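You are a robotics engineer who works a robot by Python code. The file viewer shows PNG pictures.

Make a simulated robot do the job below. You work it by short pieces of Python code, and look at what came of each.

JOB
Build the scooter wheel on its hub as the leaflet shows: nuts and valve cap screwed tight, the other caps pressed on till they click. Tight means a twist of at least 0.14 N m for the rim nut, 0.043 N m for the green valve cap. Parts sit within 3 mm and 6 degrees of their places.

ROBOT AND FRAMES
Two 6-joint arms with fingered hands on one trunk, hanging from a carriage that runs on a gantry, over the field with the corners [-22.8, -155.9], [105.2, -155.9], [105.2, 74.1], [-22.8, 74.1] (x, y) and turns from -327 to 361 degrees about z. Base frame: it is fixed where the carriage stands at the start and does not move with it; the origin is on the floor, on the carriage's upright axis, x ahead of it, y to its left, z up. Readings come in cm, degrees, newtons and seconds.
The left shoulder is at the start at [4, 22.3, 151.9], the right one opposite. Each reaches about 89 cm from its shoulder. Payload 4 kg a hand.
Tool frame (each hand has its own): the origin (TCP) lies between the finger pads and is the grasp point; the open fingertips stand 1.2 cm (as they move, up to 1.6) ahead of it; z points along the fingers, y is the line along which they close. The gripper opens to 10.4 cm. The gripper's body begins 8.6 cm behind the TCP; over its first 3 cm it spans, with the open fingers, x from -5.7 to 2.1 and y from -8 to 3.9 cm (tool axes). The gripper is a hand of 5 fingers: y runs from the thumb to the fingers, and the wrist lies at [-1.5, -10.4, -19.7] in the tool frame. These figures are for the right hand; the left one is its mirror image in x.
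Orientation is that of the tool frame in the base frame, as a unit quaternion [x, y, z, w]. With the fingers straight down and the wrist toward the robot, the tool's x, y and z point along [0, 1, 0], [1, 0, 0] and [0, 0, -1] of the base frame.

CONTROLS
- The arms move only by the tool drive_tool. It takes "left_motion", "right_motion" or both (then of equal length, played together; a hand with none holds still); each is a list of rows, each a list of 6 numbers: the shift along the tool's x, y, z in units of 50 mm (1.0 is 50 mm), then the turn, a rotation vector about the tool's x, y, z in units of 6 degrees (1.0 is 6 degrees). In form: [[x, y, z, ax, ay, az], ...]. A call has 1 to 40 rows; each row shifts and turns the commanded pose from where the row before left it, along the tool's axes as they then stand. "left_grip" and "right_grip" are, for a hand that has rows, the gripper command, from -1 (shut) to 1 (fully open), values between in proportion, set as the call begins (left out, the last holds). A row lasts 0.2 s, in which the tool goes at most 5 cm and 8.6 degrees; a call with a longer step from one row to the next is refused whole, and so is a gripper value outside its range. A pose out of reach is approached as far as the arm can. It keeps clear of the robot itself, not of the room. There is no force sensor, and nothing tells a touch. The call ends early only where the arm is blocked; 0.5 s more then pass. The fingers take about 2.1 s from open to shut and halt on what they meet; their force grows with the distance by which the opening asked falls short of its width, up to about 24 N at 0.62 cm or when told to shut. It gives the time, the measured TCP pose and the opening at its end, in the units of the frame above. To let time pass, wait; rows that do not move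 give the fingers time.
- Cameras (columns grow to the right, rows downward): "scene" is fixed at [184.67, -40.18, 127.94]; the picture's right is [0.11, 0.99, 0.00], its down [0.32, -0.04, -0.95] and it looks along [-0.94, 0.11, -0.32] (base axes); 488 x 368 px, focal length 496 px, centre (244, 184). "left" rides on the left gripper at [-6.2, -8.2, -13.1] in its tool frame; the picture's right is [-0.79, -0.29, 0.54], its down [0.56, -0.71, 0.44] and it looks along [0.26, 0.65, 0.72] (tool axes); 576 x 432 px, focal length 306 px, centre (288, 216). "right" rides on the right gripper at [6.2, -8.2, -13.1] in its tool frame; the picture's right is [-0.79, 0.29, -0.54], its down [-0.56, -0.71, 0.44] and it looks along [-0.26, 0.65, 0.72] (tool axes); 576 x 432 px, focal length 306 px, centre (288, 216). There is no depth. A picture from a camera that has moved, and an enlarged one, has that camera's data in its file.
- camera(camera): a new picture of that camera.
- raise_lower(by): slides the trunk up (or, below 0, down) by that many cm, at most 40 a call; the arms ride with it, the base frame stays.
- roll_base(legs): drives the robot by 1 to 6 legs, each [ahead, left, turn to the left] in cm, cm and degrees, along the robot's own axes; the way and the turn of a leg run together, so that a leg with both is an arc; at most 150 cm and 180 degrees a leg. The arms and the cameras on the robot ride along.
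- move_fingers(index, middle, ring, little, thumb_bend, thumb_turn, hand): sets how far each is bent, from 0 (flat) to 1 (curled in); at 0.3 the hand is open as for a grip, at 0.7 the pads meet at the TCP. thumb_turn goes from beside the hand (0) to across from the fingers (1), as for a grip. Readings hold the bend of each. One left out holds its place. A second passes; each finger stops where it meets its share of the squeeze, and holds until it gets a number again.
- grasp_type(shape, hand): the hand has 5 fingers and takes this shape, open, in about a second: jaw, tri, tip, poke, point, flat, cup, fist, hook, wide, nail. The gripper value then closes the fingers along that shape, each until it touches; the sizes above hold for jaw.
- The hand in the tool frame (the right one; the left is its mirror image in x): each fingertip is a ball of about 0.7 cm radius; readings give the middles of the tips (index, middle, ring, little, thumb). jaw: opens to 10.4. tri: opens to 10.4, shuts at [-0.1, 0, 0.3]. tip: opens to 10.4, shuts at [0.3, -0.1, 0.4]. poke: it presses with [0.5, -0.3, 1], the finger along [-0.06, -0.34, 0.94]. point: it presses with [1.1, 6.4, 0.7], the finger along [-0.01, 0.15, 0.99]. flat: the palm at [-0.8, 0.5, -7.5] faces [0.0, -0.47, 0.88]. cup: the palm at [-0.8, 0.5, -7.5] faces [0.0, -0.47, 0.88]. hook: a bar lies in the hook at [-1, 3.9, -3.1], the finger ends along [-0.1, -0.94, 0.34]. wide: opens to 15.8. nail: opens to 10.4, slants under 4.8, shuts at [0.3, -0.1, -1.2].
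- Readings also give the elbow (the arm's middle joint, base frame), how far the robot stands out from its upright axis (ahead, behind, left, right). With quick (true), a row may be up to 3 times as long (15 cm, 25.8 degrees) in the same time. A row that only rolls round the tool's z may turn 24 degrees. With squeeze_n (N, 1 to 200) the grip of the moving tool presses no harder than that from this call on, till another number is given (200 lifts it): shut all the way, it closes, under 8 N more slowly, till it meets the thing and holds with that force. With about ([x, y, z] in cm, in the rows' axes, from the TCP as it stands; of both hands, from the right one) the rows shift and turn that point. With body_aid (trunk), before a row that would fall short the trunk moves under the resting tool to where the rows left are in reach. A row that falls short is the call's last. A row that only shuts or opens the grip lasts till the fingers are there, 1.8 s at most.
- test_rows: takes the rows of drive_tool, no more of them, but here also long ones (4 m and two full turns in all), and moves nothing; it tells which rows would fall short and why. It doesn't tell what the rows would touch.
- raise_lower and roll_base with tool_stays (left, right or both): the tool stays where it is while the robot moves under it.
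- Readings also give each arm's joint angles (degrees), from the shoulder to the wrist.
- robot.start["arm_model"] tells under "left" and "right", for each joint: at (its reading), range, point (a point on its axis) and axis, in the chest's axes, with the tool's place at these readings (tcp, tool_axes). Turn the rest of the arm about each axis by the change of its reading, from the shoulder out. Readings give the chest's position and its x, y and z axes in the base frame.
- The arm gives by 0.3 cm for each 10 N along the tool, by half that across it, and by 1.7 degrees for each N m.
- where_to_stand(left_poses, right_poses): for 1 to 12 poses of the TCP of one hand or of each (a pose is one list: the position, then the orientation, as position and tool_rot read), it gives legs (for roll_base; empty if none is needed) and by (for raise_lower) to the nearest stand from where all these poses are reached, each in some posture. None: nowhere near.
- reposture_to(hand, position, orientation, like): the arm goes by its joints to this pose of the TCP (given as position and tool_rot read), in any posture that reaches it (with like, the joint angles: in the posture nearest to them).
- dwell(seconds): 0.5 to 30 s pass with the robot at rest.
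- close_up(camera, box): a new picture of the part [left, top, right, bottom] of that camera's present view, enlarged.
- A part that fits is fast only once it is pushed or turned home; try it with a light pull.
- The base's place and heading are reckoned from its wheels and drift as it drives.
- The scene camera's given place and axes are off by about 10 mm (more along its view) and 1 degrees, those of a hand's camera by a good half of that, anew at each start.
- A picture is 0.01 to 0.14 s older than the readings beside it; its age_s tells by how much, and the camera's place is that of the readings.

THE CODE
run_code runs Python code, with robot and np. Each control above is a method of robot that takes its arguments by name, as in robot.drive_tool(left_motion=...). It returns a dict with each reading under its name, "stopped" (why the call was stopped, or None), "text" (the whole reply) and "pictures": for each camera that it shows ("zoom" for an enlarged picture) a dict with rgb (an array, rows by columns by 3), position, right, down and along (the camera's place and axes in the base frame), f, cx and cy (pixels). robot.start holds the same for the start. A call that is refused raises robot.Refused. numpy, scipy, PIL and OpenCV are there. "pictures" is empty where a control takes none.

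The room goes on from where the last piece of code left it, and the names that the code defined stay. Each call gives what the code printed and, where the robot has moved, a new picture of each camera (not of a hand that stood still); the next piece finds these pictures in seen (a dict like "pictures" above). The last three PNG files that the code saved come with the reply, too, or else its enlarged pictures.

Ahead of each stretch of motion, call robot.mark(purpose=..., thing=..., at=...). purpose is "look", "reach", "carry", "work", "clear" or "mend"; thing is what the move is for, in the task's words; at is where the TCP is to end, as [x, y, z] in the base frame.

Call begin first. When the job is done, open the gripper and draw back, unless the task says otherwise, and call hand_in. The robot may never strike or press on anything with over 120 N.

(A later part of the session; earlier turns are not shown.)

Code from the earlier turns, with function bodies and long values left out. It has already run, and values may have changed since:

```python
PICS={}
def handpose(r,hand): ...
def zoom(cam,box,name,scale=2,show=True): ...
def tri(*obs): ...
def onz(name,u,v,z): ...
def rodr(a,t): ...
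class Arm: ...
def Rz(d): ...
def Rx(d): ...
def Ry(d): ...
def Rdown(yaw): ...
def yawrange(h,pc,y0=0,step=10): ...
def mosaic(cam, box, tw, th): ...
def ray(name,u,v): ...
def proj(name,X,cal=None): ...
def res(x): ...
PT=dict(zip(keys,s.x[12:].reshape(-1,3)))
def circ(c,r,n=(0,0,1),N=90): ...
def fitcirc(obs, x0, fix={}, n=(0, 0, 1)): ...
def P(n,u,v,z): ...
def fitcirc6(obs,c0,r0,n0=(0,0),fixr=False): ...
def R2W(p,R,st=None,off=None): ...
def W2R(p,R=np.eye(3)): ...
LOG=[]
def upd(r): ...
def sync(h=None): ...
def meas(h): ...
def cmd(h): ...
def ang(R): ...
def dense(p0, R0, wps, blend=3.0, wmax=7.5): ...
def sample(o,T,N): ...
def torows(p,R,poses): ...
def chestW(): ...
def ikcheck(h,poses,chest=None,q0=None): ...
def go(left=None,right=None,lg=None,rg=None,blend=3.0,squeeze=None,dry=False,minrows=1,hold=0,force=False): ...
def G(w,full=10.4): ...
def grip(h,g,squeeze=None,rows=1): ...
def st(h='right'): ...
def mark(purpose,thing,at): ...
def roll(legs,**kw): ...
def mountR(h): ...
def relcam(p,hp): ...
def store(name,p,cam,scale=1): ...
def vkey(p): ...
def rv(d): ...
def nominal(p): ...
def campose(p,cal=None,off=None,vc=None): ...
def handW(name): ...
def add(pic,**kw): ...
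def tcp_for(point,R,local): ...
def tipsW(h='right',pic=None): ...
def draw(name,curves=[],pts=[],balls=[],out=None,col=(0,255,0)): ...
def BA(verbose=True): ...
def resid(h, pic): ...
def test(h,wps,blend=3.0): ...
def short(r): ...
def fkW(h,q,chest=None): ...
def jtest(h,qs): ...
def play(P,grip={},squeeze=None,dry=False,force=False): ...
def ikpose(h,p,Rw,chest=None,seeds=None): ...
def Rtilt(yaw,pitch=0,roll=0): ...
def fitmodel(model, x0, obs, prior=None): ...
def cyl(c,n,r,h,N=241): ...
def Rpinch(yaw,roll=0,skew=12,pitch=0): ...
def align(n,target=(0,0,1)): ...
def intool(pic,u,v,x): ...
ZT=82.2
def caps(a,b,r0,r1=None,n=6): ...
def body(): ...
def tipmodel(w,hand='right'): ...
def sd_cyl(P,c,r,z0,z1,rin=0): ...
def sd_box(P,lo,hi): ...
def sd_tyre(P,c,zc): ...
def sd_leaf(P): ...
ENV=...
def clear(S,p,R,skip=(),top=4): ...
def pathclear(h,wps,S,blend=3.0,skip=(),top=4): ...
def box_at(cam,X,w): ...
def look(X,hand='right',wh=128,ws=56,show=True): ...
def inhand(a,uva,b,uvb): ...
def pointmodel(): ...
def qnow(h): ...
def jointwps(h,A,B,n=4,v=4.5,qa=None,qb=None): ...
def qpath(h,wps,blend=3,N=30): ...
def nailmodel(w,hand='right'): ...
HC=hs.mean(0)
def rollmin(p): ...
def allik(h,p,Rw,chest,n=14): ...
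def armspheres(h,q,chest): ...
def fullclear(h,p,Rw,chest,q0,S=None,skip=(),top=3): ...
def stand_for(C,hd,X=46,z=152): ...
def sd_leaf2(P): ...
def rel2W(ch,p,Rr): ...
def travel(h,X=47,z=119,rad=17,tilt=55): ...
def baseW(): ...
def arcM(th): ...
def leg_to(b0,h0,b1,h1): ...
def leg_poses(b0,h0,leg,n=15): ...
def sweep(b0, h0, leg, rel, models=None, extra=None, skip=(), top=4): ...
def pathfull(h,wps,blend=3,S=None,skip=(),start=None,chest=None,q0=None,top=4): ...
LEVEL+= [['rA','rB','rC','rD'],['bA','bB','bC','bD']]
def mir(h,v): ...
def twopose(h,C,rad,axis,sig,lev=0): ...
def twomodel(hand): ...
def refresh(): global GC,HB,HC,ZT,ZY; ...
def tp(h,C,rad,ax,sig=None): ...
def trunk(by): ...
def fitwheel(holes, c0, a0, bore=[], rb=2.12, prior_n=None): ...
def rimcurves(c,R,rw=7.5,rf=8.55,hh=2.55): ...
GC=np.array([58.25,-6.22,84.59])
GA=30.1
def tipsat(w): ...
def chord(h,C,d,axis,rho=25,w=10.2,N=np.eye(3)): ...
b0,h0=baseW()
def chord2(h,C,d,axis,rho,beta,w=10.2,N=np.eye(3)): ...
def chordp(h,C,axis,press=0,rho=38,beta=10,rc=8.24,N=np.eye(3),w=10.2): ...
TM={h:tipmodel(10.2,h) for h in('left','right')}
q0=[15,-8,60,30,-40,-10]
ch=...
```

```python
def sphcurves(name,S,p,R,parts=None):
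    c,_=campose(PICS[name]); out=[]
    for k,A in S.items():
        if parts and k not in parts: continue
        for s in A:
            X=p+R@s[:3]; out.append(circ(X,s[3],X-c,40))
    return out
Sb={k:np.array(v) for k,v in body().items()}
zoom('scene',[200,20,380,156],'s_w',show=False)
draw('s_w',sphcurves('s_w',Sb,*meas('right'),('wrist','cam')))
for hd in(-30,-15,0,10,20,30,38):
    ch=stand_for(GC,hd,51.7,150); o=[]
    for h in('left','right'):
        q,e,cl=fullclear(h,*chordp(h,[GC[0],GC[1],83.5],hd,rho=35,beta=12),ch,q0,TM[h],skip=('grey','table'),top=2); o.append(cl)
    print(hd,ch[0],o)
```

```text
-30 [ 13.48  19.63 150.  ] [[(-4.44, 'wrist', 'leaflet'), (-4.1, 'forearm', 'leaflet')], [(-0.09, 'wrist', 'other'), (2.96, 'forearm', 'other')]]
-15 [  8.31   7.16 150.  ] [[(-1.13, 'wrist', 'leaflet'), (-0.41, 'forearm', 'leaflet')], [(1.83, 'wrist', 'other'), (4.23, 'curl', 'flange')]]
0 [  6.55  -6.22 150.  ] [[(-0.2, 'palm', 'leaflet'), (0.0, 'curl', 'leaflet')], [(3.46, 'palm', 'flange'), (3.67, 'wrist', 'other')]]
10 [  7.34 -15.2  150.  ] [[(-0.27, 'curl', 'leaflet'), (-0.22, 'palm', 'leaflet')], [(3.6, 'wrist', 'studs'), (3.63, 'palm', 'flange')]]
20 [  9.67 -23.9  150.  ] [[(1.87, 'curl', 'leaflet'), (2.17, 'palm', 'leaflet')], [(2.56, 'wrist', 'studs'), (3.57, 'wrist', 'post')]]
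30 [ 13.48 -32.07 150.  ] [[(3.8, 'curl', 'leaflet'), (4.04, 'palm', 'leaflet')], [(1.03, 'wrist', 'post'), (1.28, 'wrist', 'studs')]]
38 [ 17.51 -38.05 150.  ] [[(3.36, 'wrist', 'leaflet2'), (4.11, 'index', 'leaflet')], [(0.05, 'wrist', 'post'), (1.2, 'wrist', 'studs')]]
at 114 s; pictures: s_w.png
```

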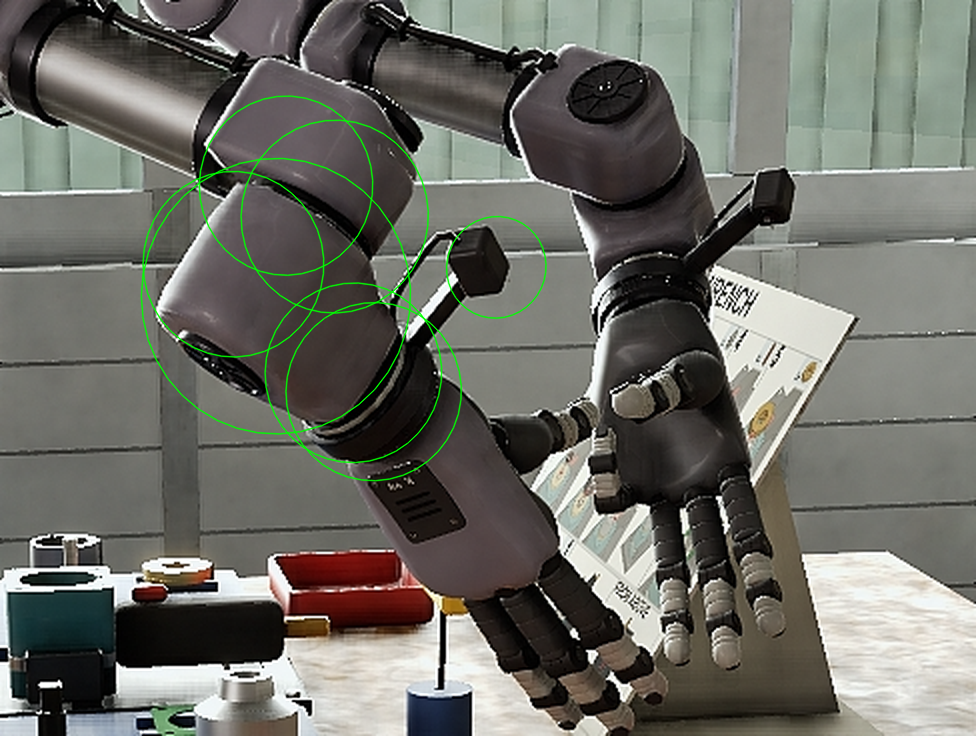

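```python
RHO,BETA,HD,XS=38,12,22.,51.5
def cp(h,C,ax,press=0,**k): return chordp(h,C,ax,press,rho=k.pop('rho',RHO),beta=k.pop('beta',BETA),**k)
ch=stand_for(GC,HD,XS,150.5)
for h in('left','right'):
    for zz in(83.5,87,95):
        q,e,cl=fullclear(h,*cp(h,[GC[0],GC[1],zz],HD,-.7 if zz==87 else 0),ch,q0,TM[h],skip=('grey','table'),top=2); print(h,zz,q.round(),round(e,2),round(q[1]-rollmin(q[0]),1),cl)
cN,CN=chestW(); Cpre=np.r_[b0[:2]+XS*Rz(h0)[:2,0],99.0]
W={h:[(*cp(h,Cpre,h0,-.8),4.5)] for h in('left','right')}
for h in W: Q=pathfull(h,W[h],S=TM[h]); print(Q[[0,10,20,29]].round())
go(left=W['left'],right=W['right'],dry=True)
leg=leg_to(b0,h0,ch[0],HD); print(leg)
rel={h:(CN.T@(W[h][0][0]-cN),CN.T@W[h][0][1],ikpose(h,*W[h][0][:2])[1]) for h in W}
print(sweep(b0,h0,leg,rel,TM))
```

```text
left 83.5 [ 27.  -4.  33.  56. -37. -32.] 0.0 8.4 [(2.29, 'palm', 'leaflet'), (2.3, 'curl', 'leaflet')]
left 87 [ 19.  -5.  53.  44. -44. -18.] 0.0 4.6 [(2.44, 'curl', 'leaflet'), (2.97, 'palm', 'leaflet')]
left 95 [ 12.  -8.  76.  32. -57.  -4.] 0.0 1.4 [(4.14, 'curl', 'leaflet'), (4.25, 'palm', 'leaflet')]
right 83.5 [ 27.  -4.  32.  56. -37. -33.] 0.0 8.5 [(1.69, 'wrist', 'studs'), (2.22, 'wrist', 'post')]
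right 87 [ 19.  -5.  53.  44. -44. -18.] 0.0 4.6 [(3.84, 'wrist', 'studs'), (4.33, 'index', 'red')]
right 95 [ 12.  -8.  76.  32. -57.  -4.] 0.0 1.4 [(10.34, 'index', 'red'), (10.52, 'curl', 'flange')]
left rows 14 ikerr 0 qmin [  4.  -8.  54.  42. -52. -18.] qmax [ 18.  -5.  74.  44. -45.  77.] [(3.36, 'wrist', 'leaflet2'), (4.16, 'forearm', 'leaflet2'), (8.28, 'curl', 'leaflet'), (9.13, 'palm', 'leaflet2')]
[[  4.  -8.  74.  42. -52.  77.]
 [  9.  -6.  66.  44. -50.  45.]
 [ 16.  -5.  58.  44. -47.   6.]
 [ 18.  -5.  54.  44. -45. -18.]]
right rows 13 ikerr 0 qmin [ 18.  -5.  52.  42. -66. -18.] qmax [ 21.  -4.  54.  51. -45.  58.] [(12.47, 'curl', 'studs'), (12.57, 'palm', 'studs'), (12.96, 'palm', 'post'), (13.22, 'index', 'grey')]
[[ 20.  -4.  54.  51. -66.  58.]
 [ 21.  -4.  52.  45. -60.  35.]
 [ 19.  -5.  53.  42. -50.   3.]
 [ 18.  -5.  54.  44. -45. -18.]]
left 14 {'err': 0, 'jump': np.float64(8.5), 'margin': array([ 70.,  15.,  52., 120.,  63.,  97.]), 'q': array([ 18.,  -5.,  54.,  44., -45., -18.])}
right 14 {'err': 0, 'jump': np.float64(7.5), 'margin': array([ 84.,  18.,  50., 114.,  49., 115.]), 'q': array([ 18.,  -5.,  54.,  44., -45., -18.])}
[0.34, 18.39, -20.44]
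[(2.97, 'left', 'wrist', 'leaflet2'), (5.37, 'left', 'forearm', 'leaflet2'), (5.49, 'left', 'curl', 'leaflet'), (5.59, 'left', 'palm', 'leaflet')]
at 114 s; pictures: scene
```

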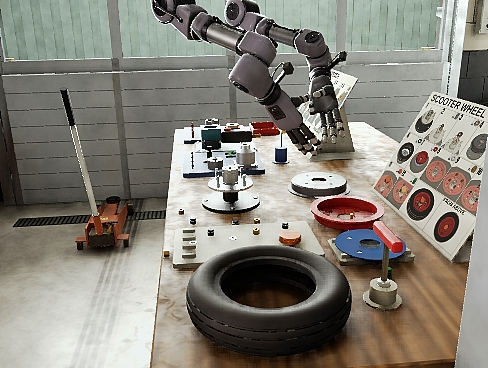

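```python
mark('mend','grey rim half',cp('right',[GC[0],GC[1],87],HD,-.8)[0])
upd(robot.grasp_type(shape='tip',hand='right')); upd(robot.grasp_type(shape='tip',hand='left'))
go(left=W['left'],right=W['right'],lg=1,rg=1,squeeze=200)
roll([leg])
trunk(-11.5)
for h in('left','right'): st(h)
print(baseW())
zoom('right',[0,0,576,432],'u1'); zoom('left',[0,0,576,432],'u2'); zoom('scene',[210,90,390,226],'u3')
```

```text
base [10.6, -25.2, 22.1] chest [10.49, -25.32, 162.41]
trunk [10.54, -25.21, 151.08] [-68.3, 11.7]
left t 123.4 pos [56.59  1.32 87.45] err [-0.08  0.2   0.03] roterr [-0.02 -0.03 -0.07] w 10.11 bend [0.31, 0.93, 0.95, 0.96, 0.3, 0.98] 
  tips [[-1.05, 5.82, 0.23], [1.0, -0.3, -4.65], [2.59, -0.7, -5.48], [4.24, -0.98, -6.21], [0.05, -5.88, 0.14]] q [18.0, -5.2, 0.0, 53.9, 43.7, -44.7, -17.6]
right t 123.4 pos [ 62.21 -11.97  87.4 ] err [0.09 0.06 0.  ] roterr [0. 0. 0.] w 9.49 bend [0.32, 0.93, 0.95, 0.96, 0.35, 0.98] 
  tips [[1.1, 5.43, 0.39], [-1.06, -0.37, -4.77], [-2.62, -0.79, -5.59], [-4.12, -1.01, -6.22], [0.06, -5.94, 0.08]] q [18.4, -5.0, 0.0, 53.4, 44.1, -44.9, -18.1]
(array([ 10.62, -25.2 , 151.09]), np.float64(22.195097328778093))
at 125 s; pictures: scene, right, left, u1.png, u2.png, u3.png
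```

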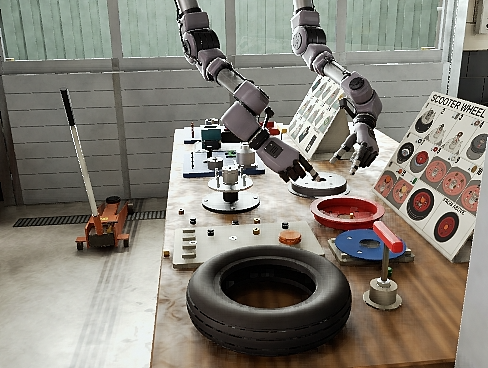

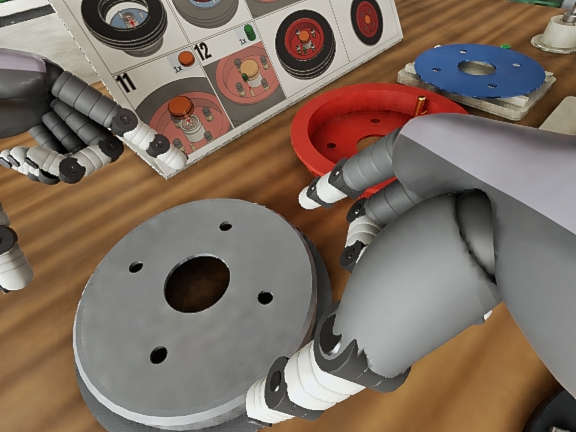

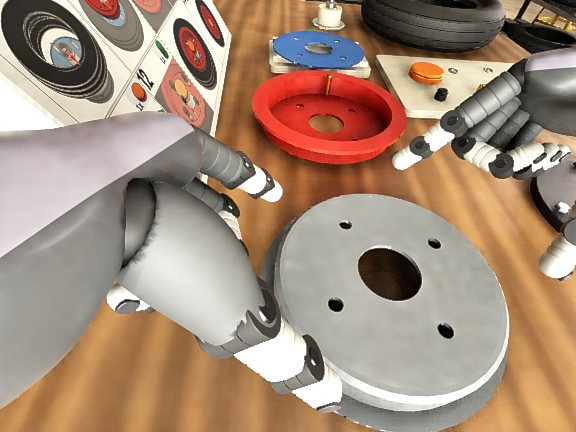

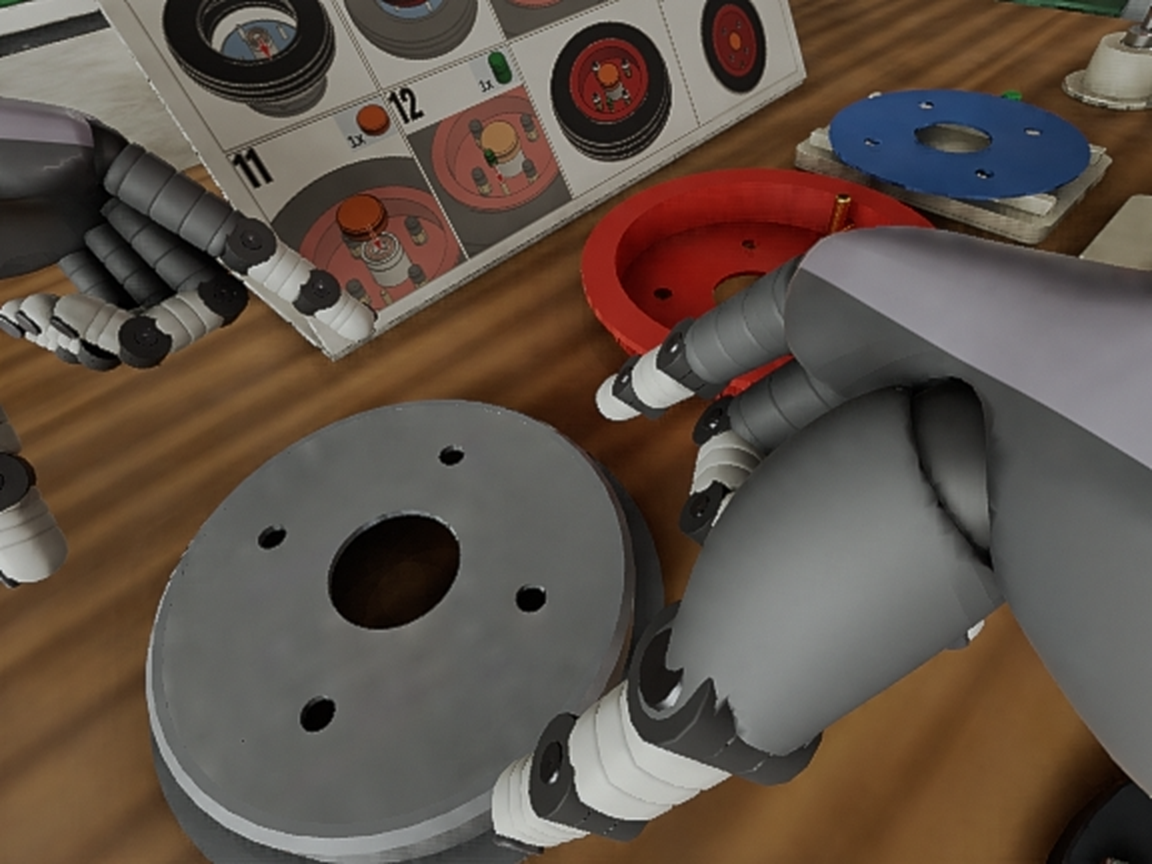

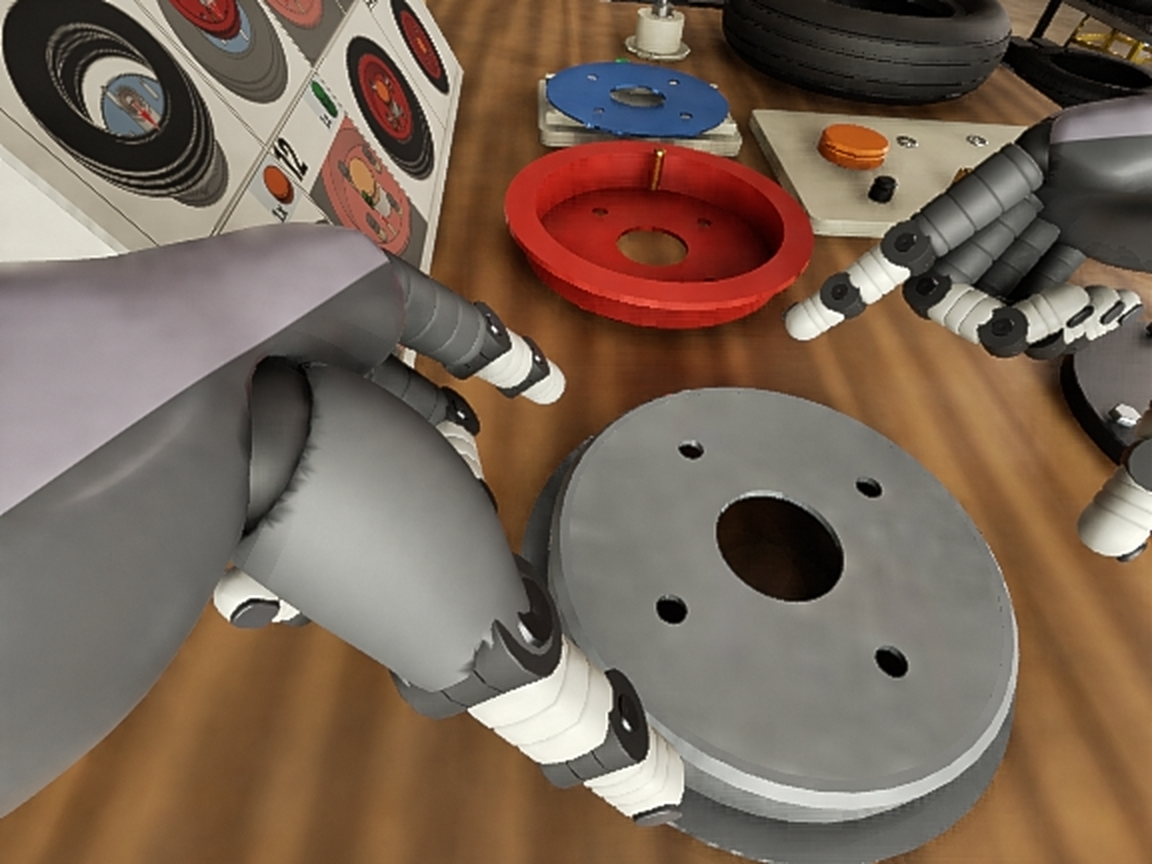

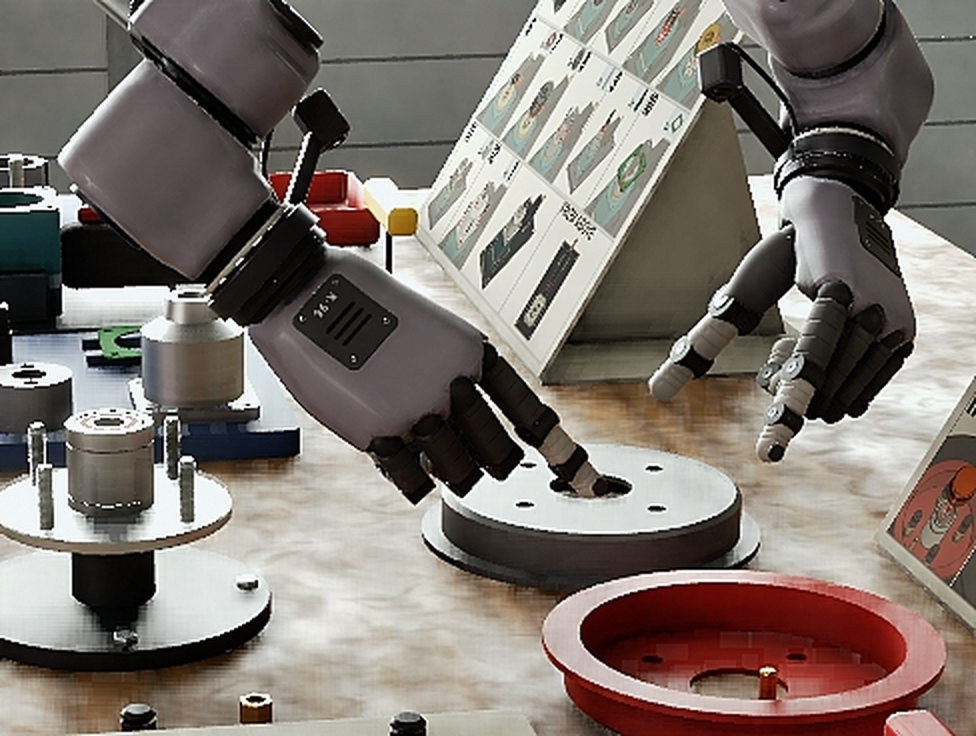

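```python
zoom('right',[110,200,310,380],'u4'); zoom('left',[305,195,485,355],'u5'); zoom('scene',[280,164,356,208],'u6')
gh=[GC+4.6*np.array([np.cos(np.radians(GA+90*k)),np.sin(np.radians(GA+90*k)),0]) for k in range(4)]
for n in('u4','u5','u6'): print(n,proj(n,np.array(gh)).round().tolist())
```

```text
u4 [[652.0, 128.0], [221.0, 320.0], [324.0, 744.0], [836.0, 472.0]]
u5 [[314.0, 157.0], [259.0, 587.0], [850.0, 731.0], [794.0, 262.0]]
u6 [[656.0, 344.0], [652.0, 249.0], [353.0, 240.0], [344.0, 334.0]]
at 129 s; pictures: u4.png, u5.png, u6.png
```

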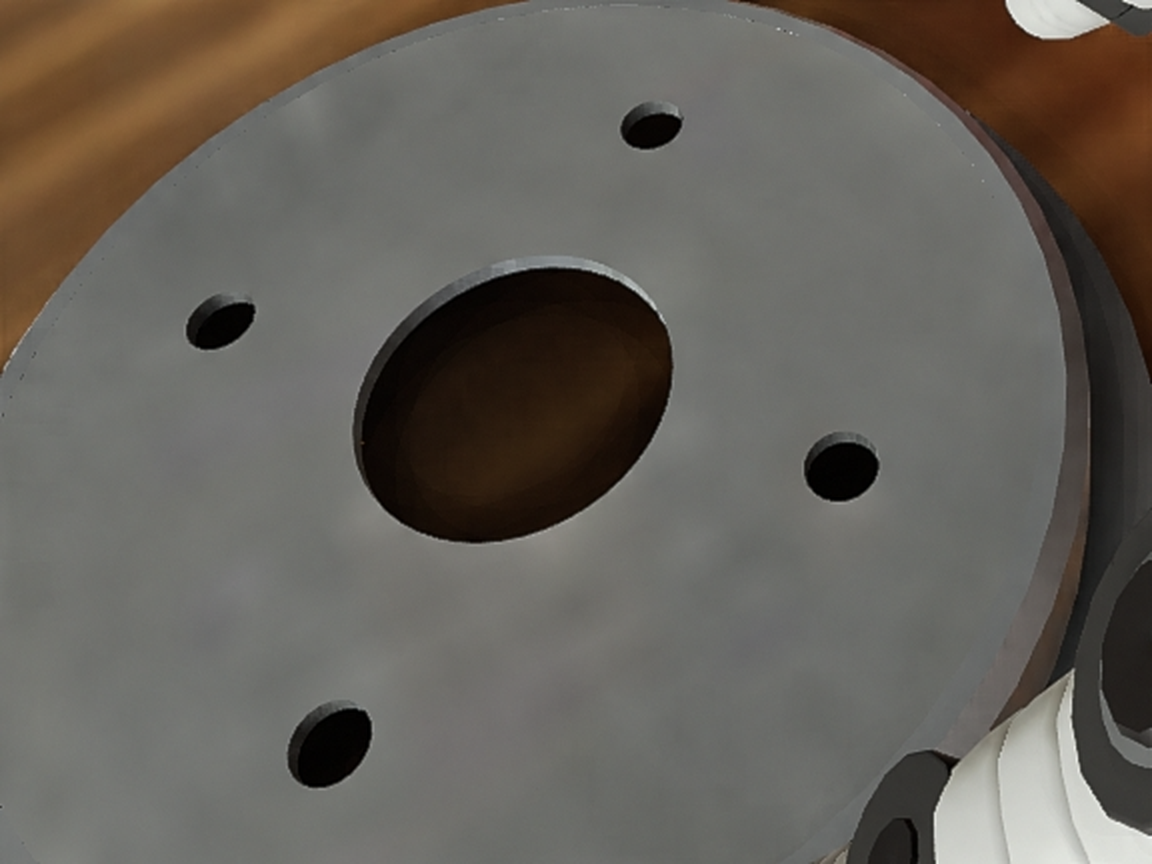

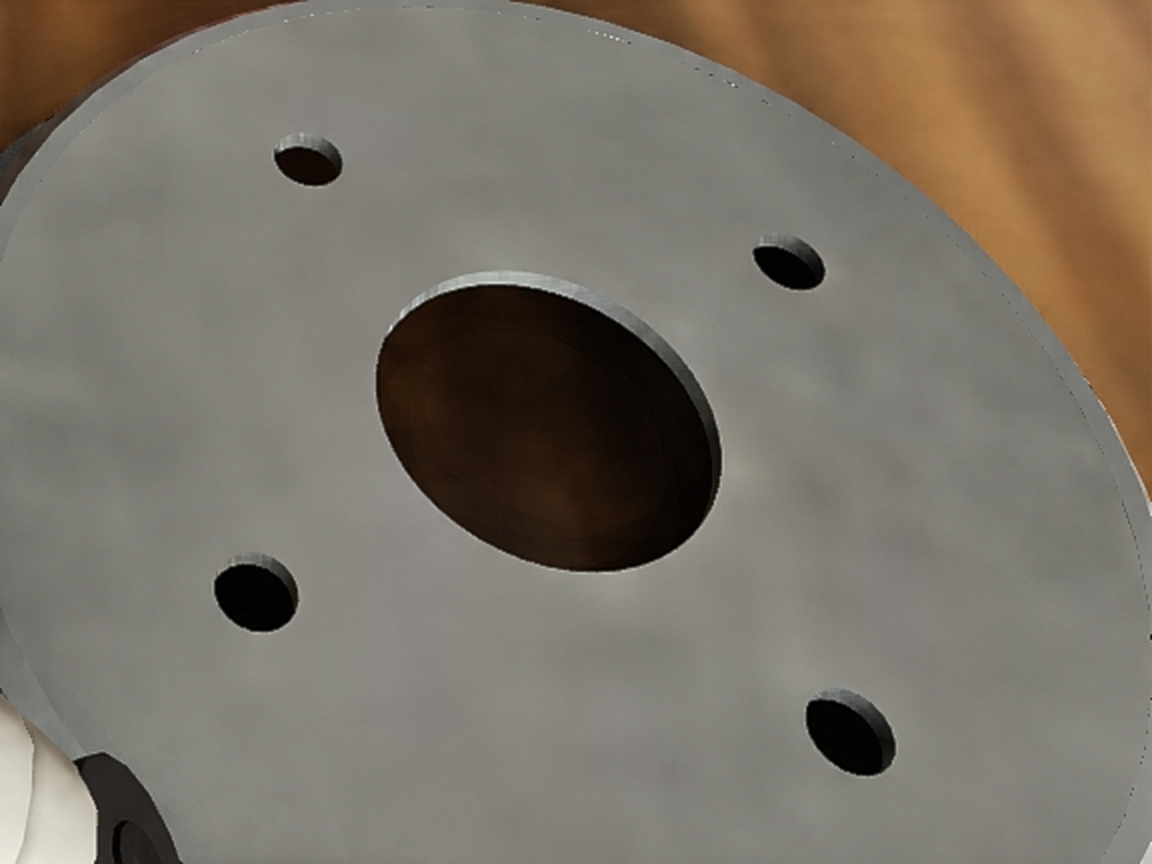

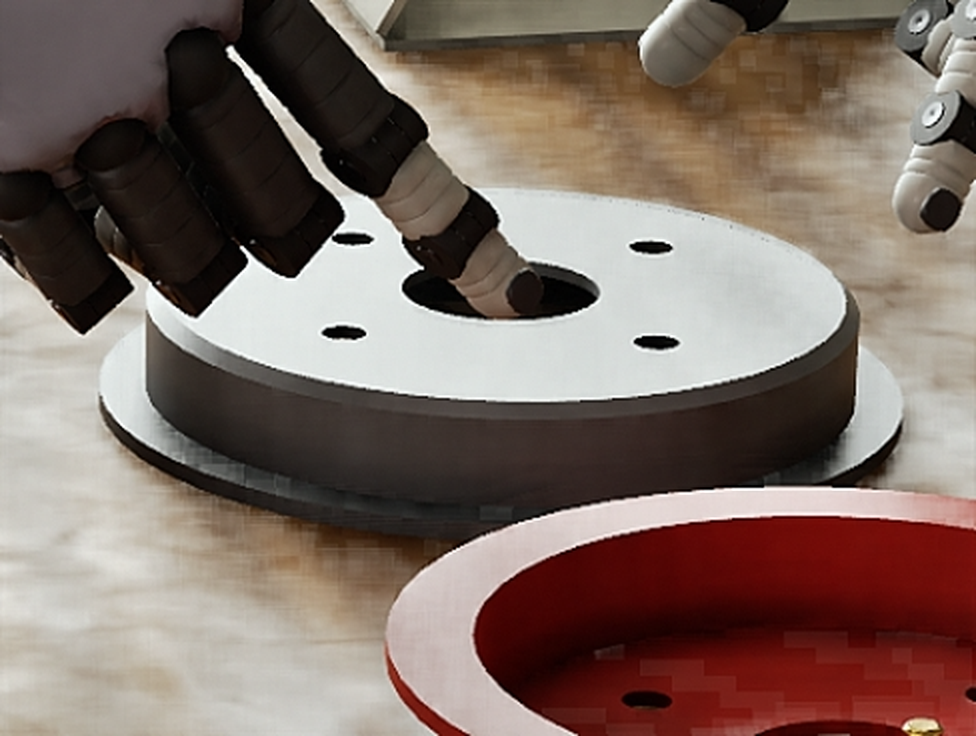

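```python
add('u4',g20=(652,125),g21=(221,321),g22=(330,743),g23=(842,466))
add('u5',g20=(308,159),g21=(256,592),g22=(851,732),g23=(789,262))
add('u6',g20=(656,342),g21=(651,247),g22=(352,238),g23=(343,332))
LEVEL.append(['g20','g21','g22','g23'])
for n in('u1','u2'): print(n,{k:proj(n,PT[k]).round().tolist() for k in('rA','rB','rC','rD','bA','bB','bC','bD','valve','bolt1','bolt2','bolt3','washer3','w1t')})
BA(); 
g2=np.array([PT['g2%d'%k] for k in range(4)]); GC=g2.mean(0); print(GC,np.linalg.norm(g2-GC,axis=1),[np.degrees(np.arctan2(*(x-GC)[1::-1]))%90 for x in g2])
r=upd(robot.camera(camera='scene')) if False else None
print(robot.camera(camera='scene').keys())
for h,n in(('right','u4'),('left','u5')): print(h,resid(h,n),handW(n)[0]-meas(h)[0])
```

```text
u1 {'rA': [751.0, 244.0], 'rB': [664.0, 294.0], 'rC': [762.0, 358.0], 'rD': [853.0, 298.0], 'bA': [927.0, 105.0], 'bB': [874.0, 142.0], 'bC': [987.0, 174.0], 'bD': [1036.0, 132.0], 'valve': [844.0, 197.0], 'bolt1': [2351.0, 1845.0], 'bolt2': [1128.0, 894.0], 'bolt3': [1521.0, 1757.0], 'washer3': [1415.0, 321.0], 'w1t': [1662.0, 479.0]}
u2 {'rA': [603.0, 210.0], 'rB': [598.0, 269.0], 'rC': [714.0, 282.0], 'rD': [706.0, 221.0], 'bA': [596.0, 74.0], 'bB': [601.0, 108.0], 'bC': [689.0, 113.0], 'bD': [676.0, 79.0], 'valve': [663.0, 148.0], 'bolt1': [1382.0, 419.0], 'bolt2': [1131.0, 414.0], 'bolt3': [1385.0, 536.0], 'washer3': [910.0, 139.0], 'w1t': [1022.0, 176.0]}
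  tip b2 [-0.05, -2.72, 0.27] [ 0.12 -0.08]
rms 0.5830806172518551
scene [-0.01  0.24 -0.6  -0.24 -0.47  0.87] +- [0.3  0.13 0.22 0.06 0.11 0.07]
right [-0.68  0.19  0.3  -0.   -0.06  0.04] +- [0.03 0.03 0.04 0.07 0.06 0.07]
left [ 0.08  0.49 -0.18  0.19  0.5   0.19] +- [0.07 0.08 0.07 0.13 0.11 0.12]
stand 3 [0.07 0.03 0.01 0.11] +- [0.13 0.15 0.02 0.17]
stand 4 [-0.36  0.37 -0.   -0.29] +- [0.39 0.29 0.02 0.32]
('left', 105.5) [-0.02 -0.   -0.   -0.   -0.03 -0.02]
('right', 105.5) [ 0.    0.01  0.06  0.   -0.02  0.01]
('left', 123.4) [ 0.01 -0.01  0.   -0.01 -0.03  0.02]
('right', 123.4) [-0.01  0.01 -0.01  0.01  0.01 -0.01]
[58.   -6.17 84.56] [4.62 4.62 4.62 4.62] [np.float64(30.21892216950577), np.float64(30.173598359442224), np.float64(30.237264950069886), np.float64(30.166879335298965)]
dict_keys(['stopped', 'text', 'taken', 'pictures'])
right [ 0.04 -0.08 -0.03] [-0.05 -0.14 -0.03]
left [-0.17  0.13  0.02] [-0.09 -0.07 -0.01]
at 131 s; pictures: none, as the robot has not moved
```

```python
add('u2',rA=(601,212),rD=(704,222),bA=(592,78),bB=(598,111),bC=(686,116),bD=(673,82),valve=(660,151),washer3=(906,142))
add('u1',rA=(749,245),rB=(662,294),bA=(926,104),bB=(872,142),bC=(984,174),bD=(1032,131),valve=(843,197))
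BA()
g2=np.array([PT['g2%d'%k] for k in range(4)]); GC=g2.mean(0); GA=np.mean([np.degrees(np.arctan2(*(x-GC)[1::-1]))%90 for x in g2]); print(GC,GA)
RES={h:resid(h,n) for h,n in(('right','u4'),('left','u5'))}; print(RES)
b0,h0=baseW(); HD=h0; print(b0,h0, Rz(-h0)[:2,:2]@(GC[:2]-b0[:2]))
def cq(h,C,ax,press=0,**k):
    p,R=cp(h,C,ax,press,**k); return p-RES[h],R
ZG=83.42
W={h:[(*cq(h,[GC[0],GC[1],ZG+2.2],HD,-.6),2.0),(*cq(h,[GC[0],GC[1],ZG],HD,-.6),1.0)] for h in('left','right')}
ENV['grey']=lambda P:np.minimum(sd_cyl(P,GC[:2],7.5,ZT,84.6),sd_cyl(P,GC[:2],8.55,ZT,82.35))
for h in W: pathfull(h,W[h],S=TM[h],blend=1,top=6)
go(left=W['left'],right=W['right'],blend=1,dry=True)
```

```text
tip b2 [-0.05, -2.72, 0.27] [ 0.12 -0.08]
rms 0.5787189542602347
scene [ 0.01  0.28 -0.65 -0.23 -0.47  0.87] +- [0.3  0.12 0.22 0.06 0.11 0.07]
right [-0.68  0.19  0.29 -0.01 -0.06  0.04] +- [0.03 0.03 0.04 0.06 0.06 0.07]
left [ 0.08  0.52 -0.2   0.26  0.51  0.17] +- [0.07 0.06 0.07 0.1  0.1  0.11]
stand 3 [0.05 0.06 0.   0.07] +- [0.12 0.14 0.02 0.16]
stand 4 [-0.01  0.17  0.   -0.1 ] +- [0.15 0.16 0.02 0.14]
('left', 105.5) [-0.02  0.   -0.01 -0.01 -0.03 -0.03]
('right', 105.5) [ 0.    0.01  0.06  0.   -0.02  0.02]
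('left', 123.4) [ 0.02 -0.02  0.01 -0.03 -0.08 -0.  ]
('right', 123.4) [-0.02  0.02  0.02  0.03  0.02  0.01]
[58.28 -6.23 84.64] 30.37109012324123
{'right': array([ 0.03, -0.06,  0.  ]), 'left': array([-0.15,  0.11,  0.04])}
[ 10.55 -25.01 151.08] 21.94516320723941 [51.29 -0.41]
left rows 4 ikerr 0.02 qmin [ 18.  -5.  20.  44. -44. -43.] qmax [ 33.  -4.  54.  66. -34. -18.] [(0.11, 'thumb', 'grey'), (0.16, 'index', 'grey'), (0.42, 'index', 'table'), (0.61, 'thumb', 'table'), (2.26, 'curl', 'leaflet')]
right rows 4 ikerr 0 qmin [ 19.  -5.  25.  45. -45. -39.] qmax [ 30.  -3.  53.  62. -36. -19.] [(0.18, 'thumb', 'grey'), (0.19, 'index', 'grey'), (0.46, 'index', 'table'), (0.5, 'thumb', 'table'), (2.44, 'curl', 'grey')]
left 4 {'err': np.float64(0.02), 'jump': np.float64(14.0), 'margin': array([ 86.,  18.,  18.,  98.,  72., 129.]), 'q': array([ 33.,  -4.,  20.,  66., -34., -43.])}
right 4 {'err': 0, 'jump': np.float64(9.5), 'margin': array([ 86.,  18.,  23., 102.,  72., 133.]), 'q': array([ 30.,  -3.,  25.,  62., -36., -39.])}
at 133 s; pictures: scene
```

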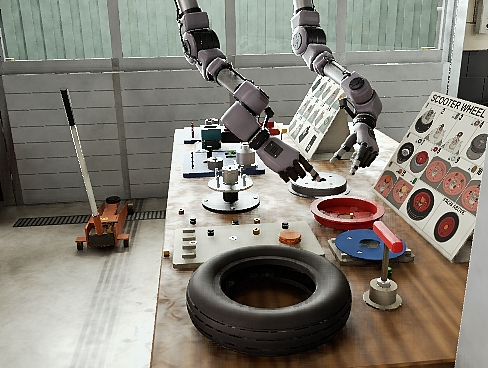

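```python
upd(robot.dwell(seconds=0.5))
for h in('left','right'): st(h)
zoom('right',[0,0,576,432],'u7',show=False); zoom('left',[0,0,576,432],'u8',show=False)
T=[tipsW(h,n)[[0,4]] for h,n in(('right','u7'),('left','u8'))]; T=np.vstack(T); print(T, np.linalg.norm(T[:,:2]-GC[:2],axis=1))
draw('u7',balls=T); draw('u8',balls=T)
```

```text
left t 135.1 pos [56.67  1.17 87.41] err [-0.05  0.06  0.  ] roterr [-0.02 -0.03 -0.07] w 10.11 bend [0.31, 0.93, 0.95, 0.96, 0.3, 0.98] 
  tips [[-1.05, 5.82, 0.23], [1.0, -0.3, -4.65], [2.59, -0.7, -5.48], [4.24, -0.98, -6.21], [0.05, -5.88, 0.14]] q [18.1, -5.1, 0.0, 53.8, 43.8, -44.6, -17.7]
right t 135.1 pos [ 62.03 -12.11  87.4 ] err [-0.07 -0.05  0.01] roterr [0. 0. 0.] w 9.49 bend [0.32, 0.93, 0.95, 0.96, 0.35, 0.98] 
  tips [[1.09, 5.6, 0.43], [-1.06, -0.37, -4.77], [-2.62, -0.79, -5.59], [-4.12, -1.01, -6.22], [0.06, -5.94, 0.08]] q [18.5, -5.0, 0.0, 53.3, 44.2, -44.8, -18.2]
[[ 66.4   -8.47  87.43]
 [ 56.86 -15.05  87.65]
 [ 62.43   1.73  87.59]
 [ 50.87  -0.36  87.57]] [8.43 8.93 8.97 9.45]
at 135 s; pictures: scene, u7.png, u8.png
```

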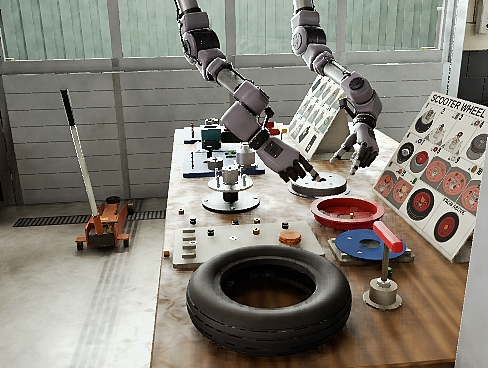

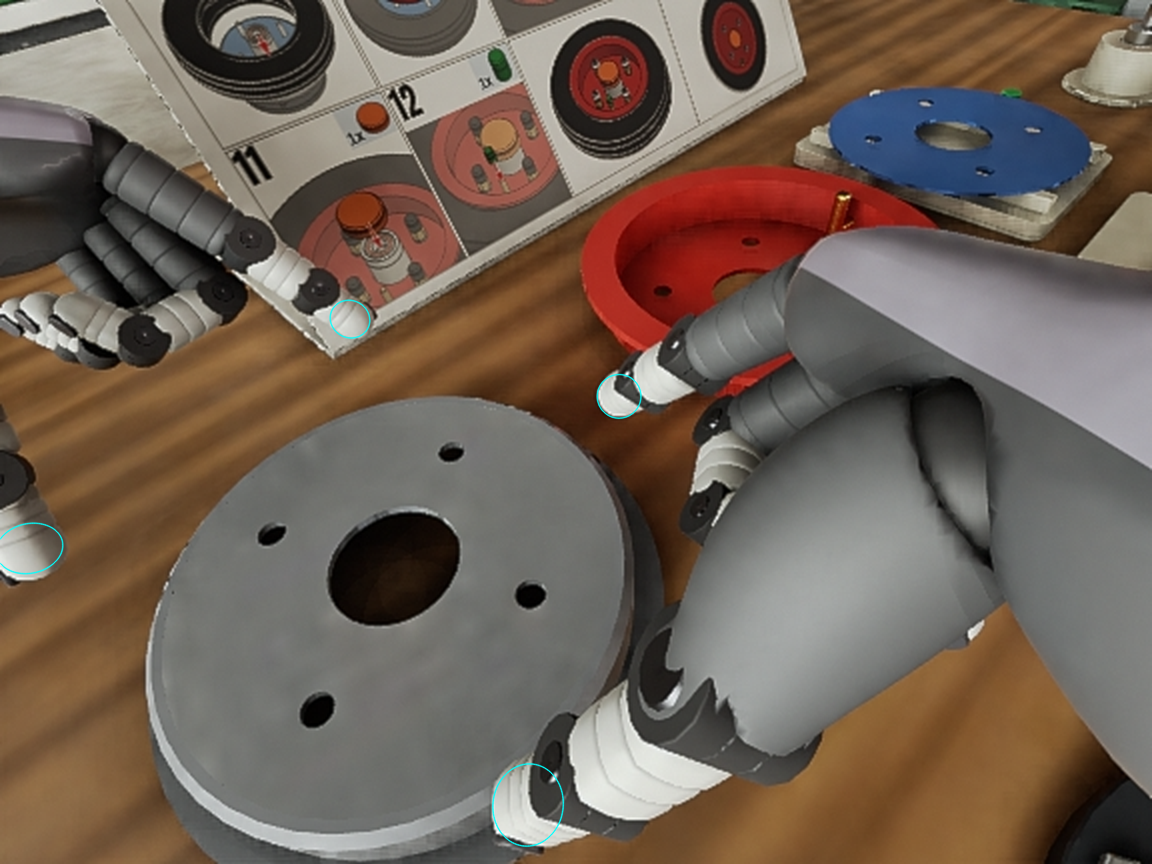

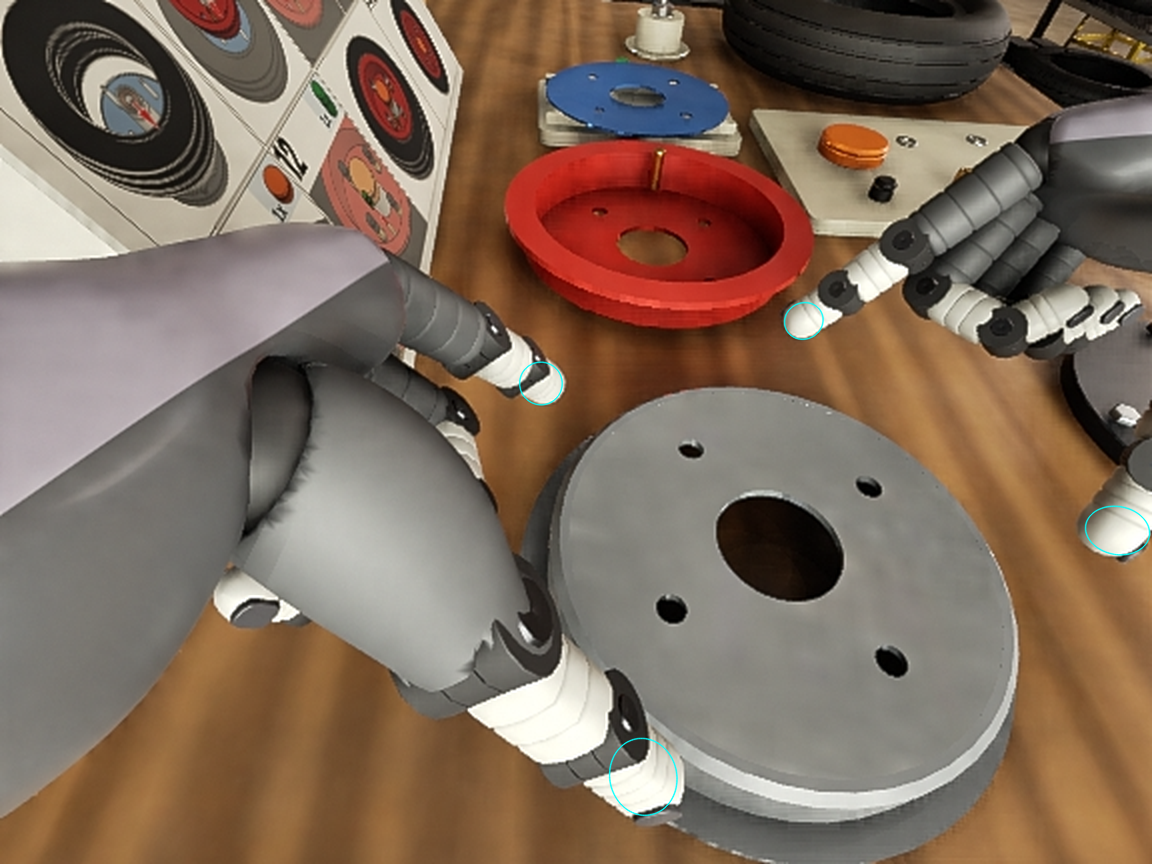

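```python
ZG=GC[2]-1.15
W={h:[(*cq(h,[GC[0],GC[1],ZG+2.6],HD,-.65),1.5),(*cq(h,[GC[0],GC[1],ZG],HD,-.55),1.0)] for h in('left','right')}
mark('reach','grey rim half',W['right'][-1][0])
go(left=W['left'],right=W['right'],blend=.6,minrows=5)
def tips4(a,b):
    T=np.vstack([tipsW(h,n)[[0,4]] for h,n in(('right',a),('left',b))]); return T
for h in('left','right'): st(h)
zoom('right',[0,0,576,432],'u9',show=False); zoom('left',[0,0,576,432],'u10',show=False); zoom('scene',[210,120,390,256],'u11')
T=tips4('u9','u10'); print(T, np.linalg.norm(T[:,:2]-GC[:2],axis=1))
for n in('u9','u10'): draw(n,rimcurves(GC,Rz(GA))[1:2]+rimcurves(GC,Rz(GA))[3:],balls=T)
```

```text
left t 137.1 pos [56.97  0.64 83.36] err [-0.14  0.09  0.06] roterr [-0.03  0.04 -0.19] w 10.11 bend [0.31, 0.93, 0.95, 0.96, 0.3, 0.98] 
  tips [[-1.05, 5.82, 0.23], [1.0, -0.3, -4.65], [2.59, -0.7, -5.48], [4.24, -0.98, -6.21], [0.05, -5.88, 0.14]] q [29.4, -3.9, 0.0, 27.6, 59.8, -35.8, -36.6]
right t 137.1 pos [ 62.16 -12.02  83.3 ] err [ 0.1   0.02 -0.04] roterr [0.06 0.11 0.18] w 9.49 bend [0.32, 0.93, 0.95, 0.96, 0.35, 0.98] 
  tips [[1.09, 5.6, 0.43], [-1.06, -0.37, -4.77], [-2.62, -0.79, -5.59], [-4.12, -1.01, -6.22], [0.06, -5.94, 0.08]] q [28.8, -3.3, 0.0, 28.7, 59.5, -36.5, -36.1]
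[[ 66.38  -8.37  83.43]
 [ 56.84 -14.95  83.65]
 [ 62.77   1.2   83.49]
 [ 51.19  -0.82  83.46]] [8.38 8.84 8.68 8.91]
at 137 s; pictures: scene, right, left, u11.png, u9.png, u10.png
```

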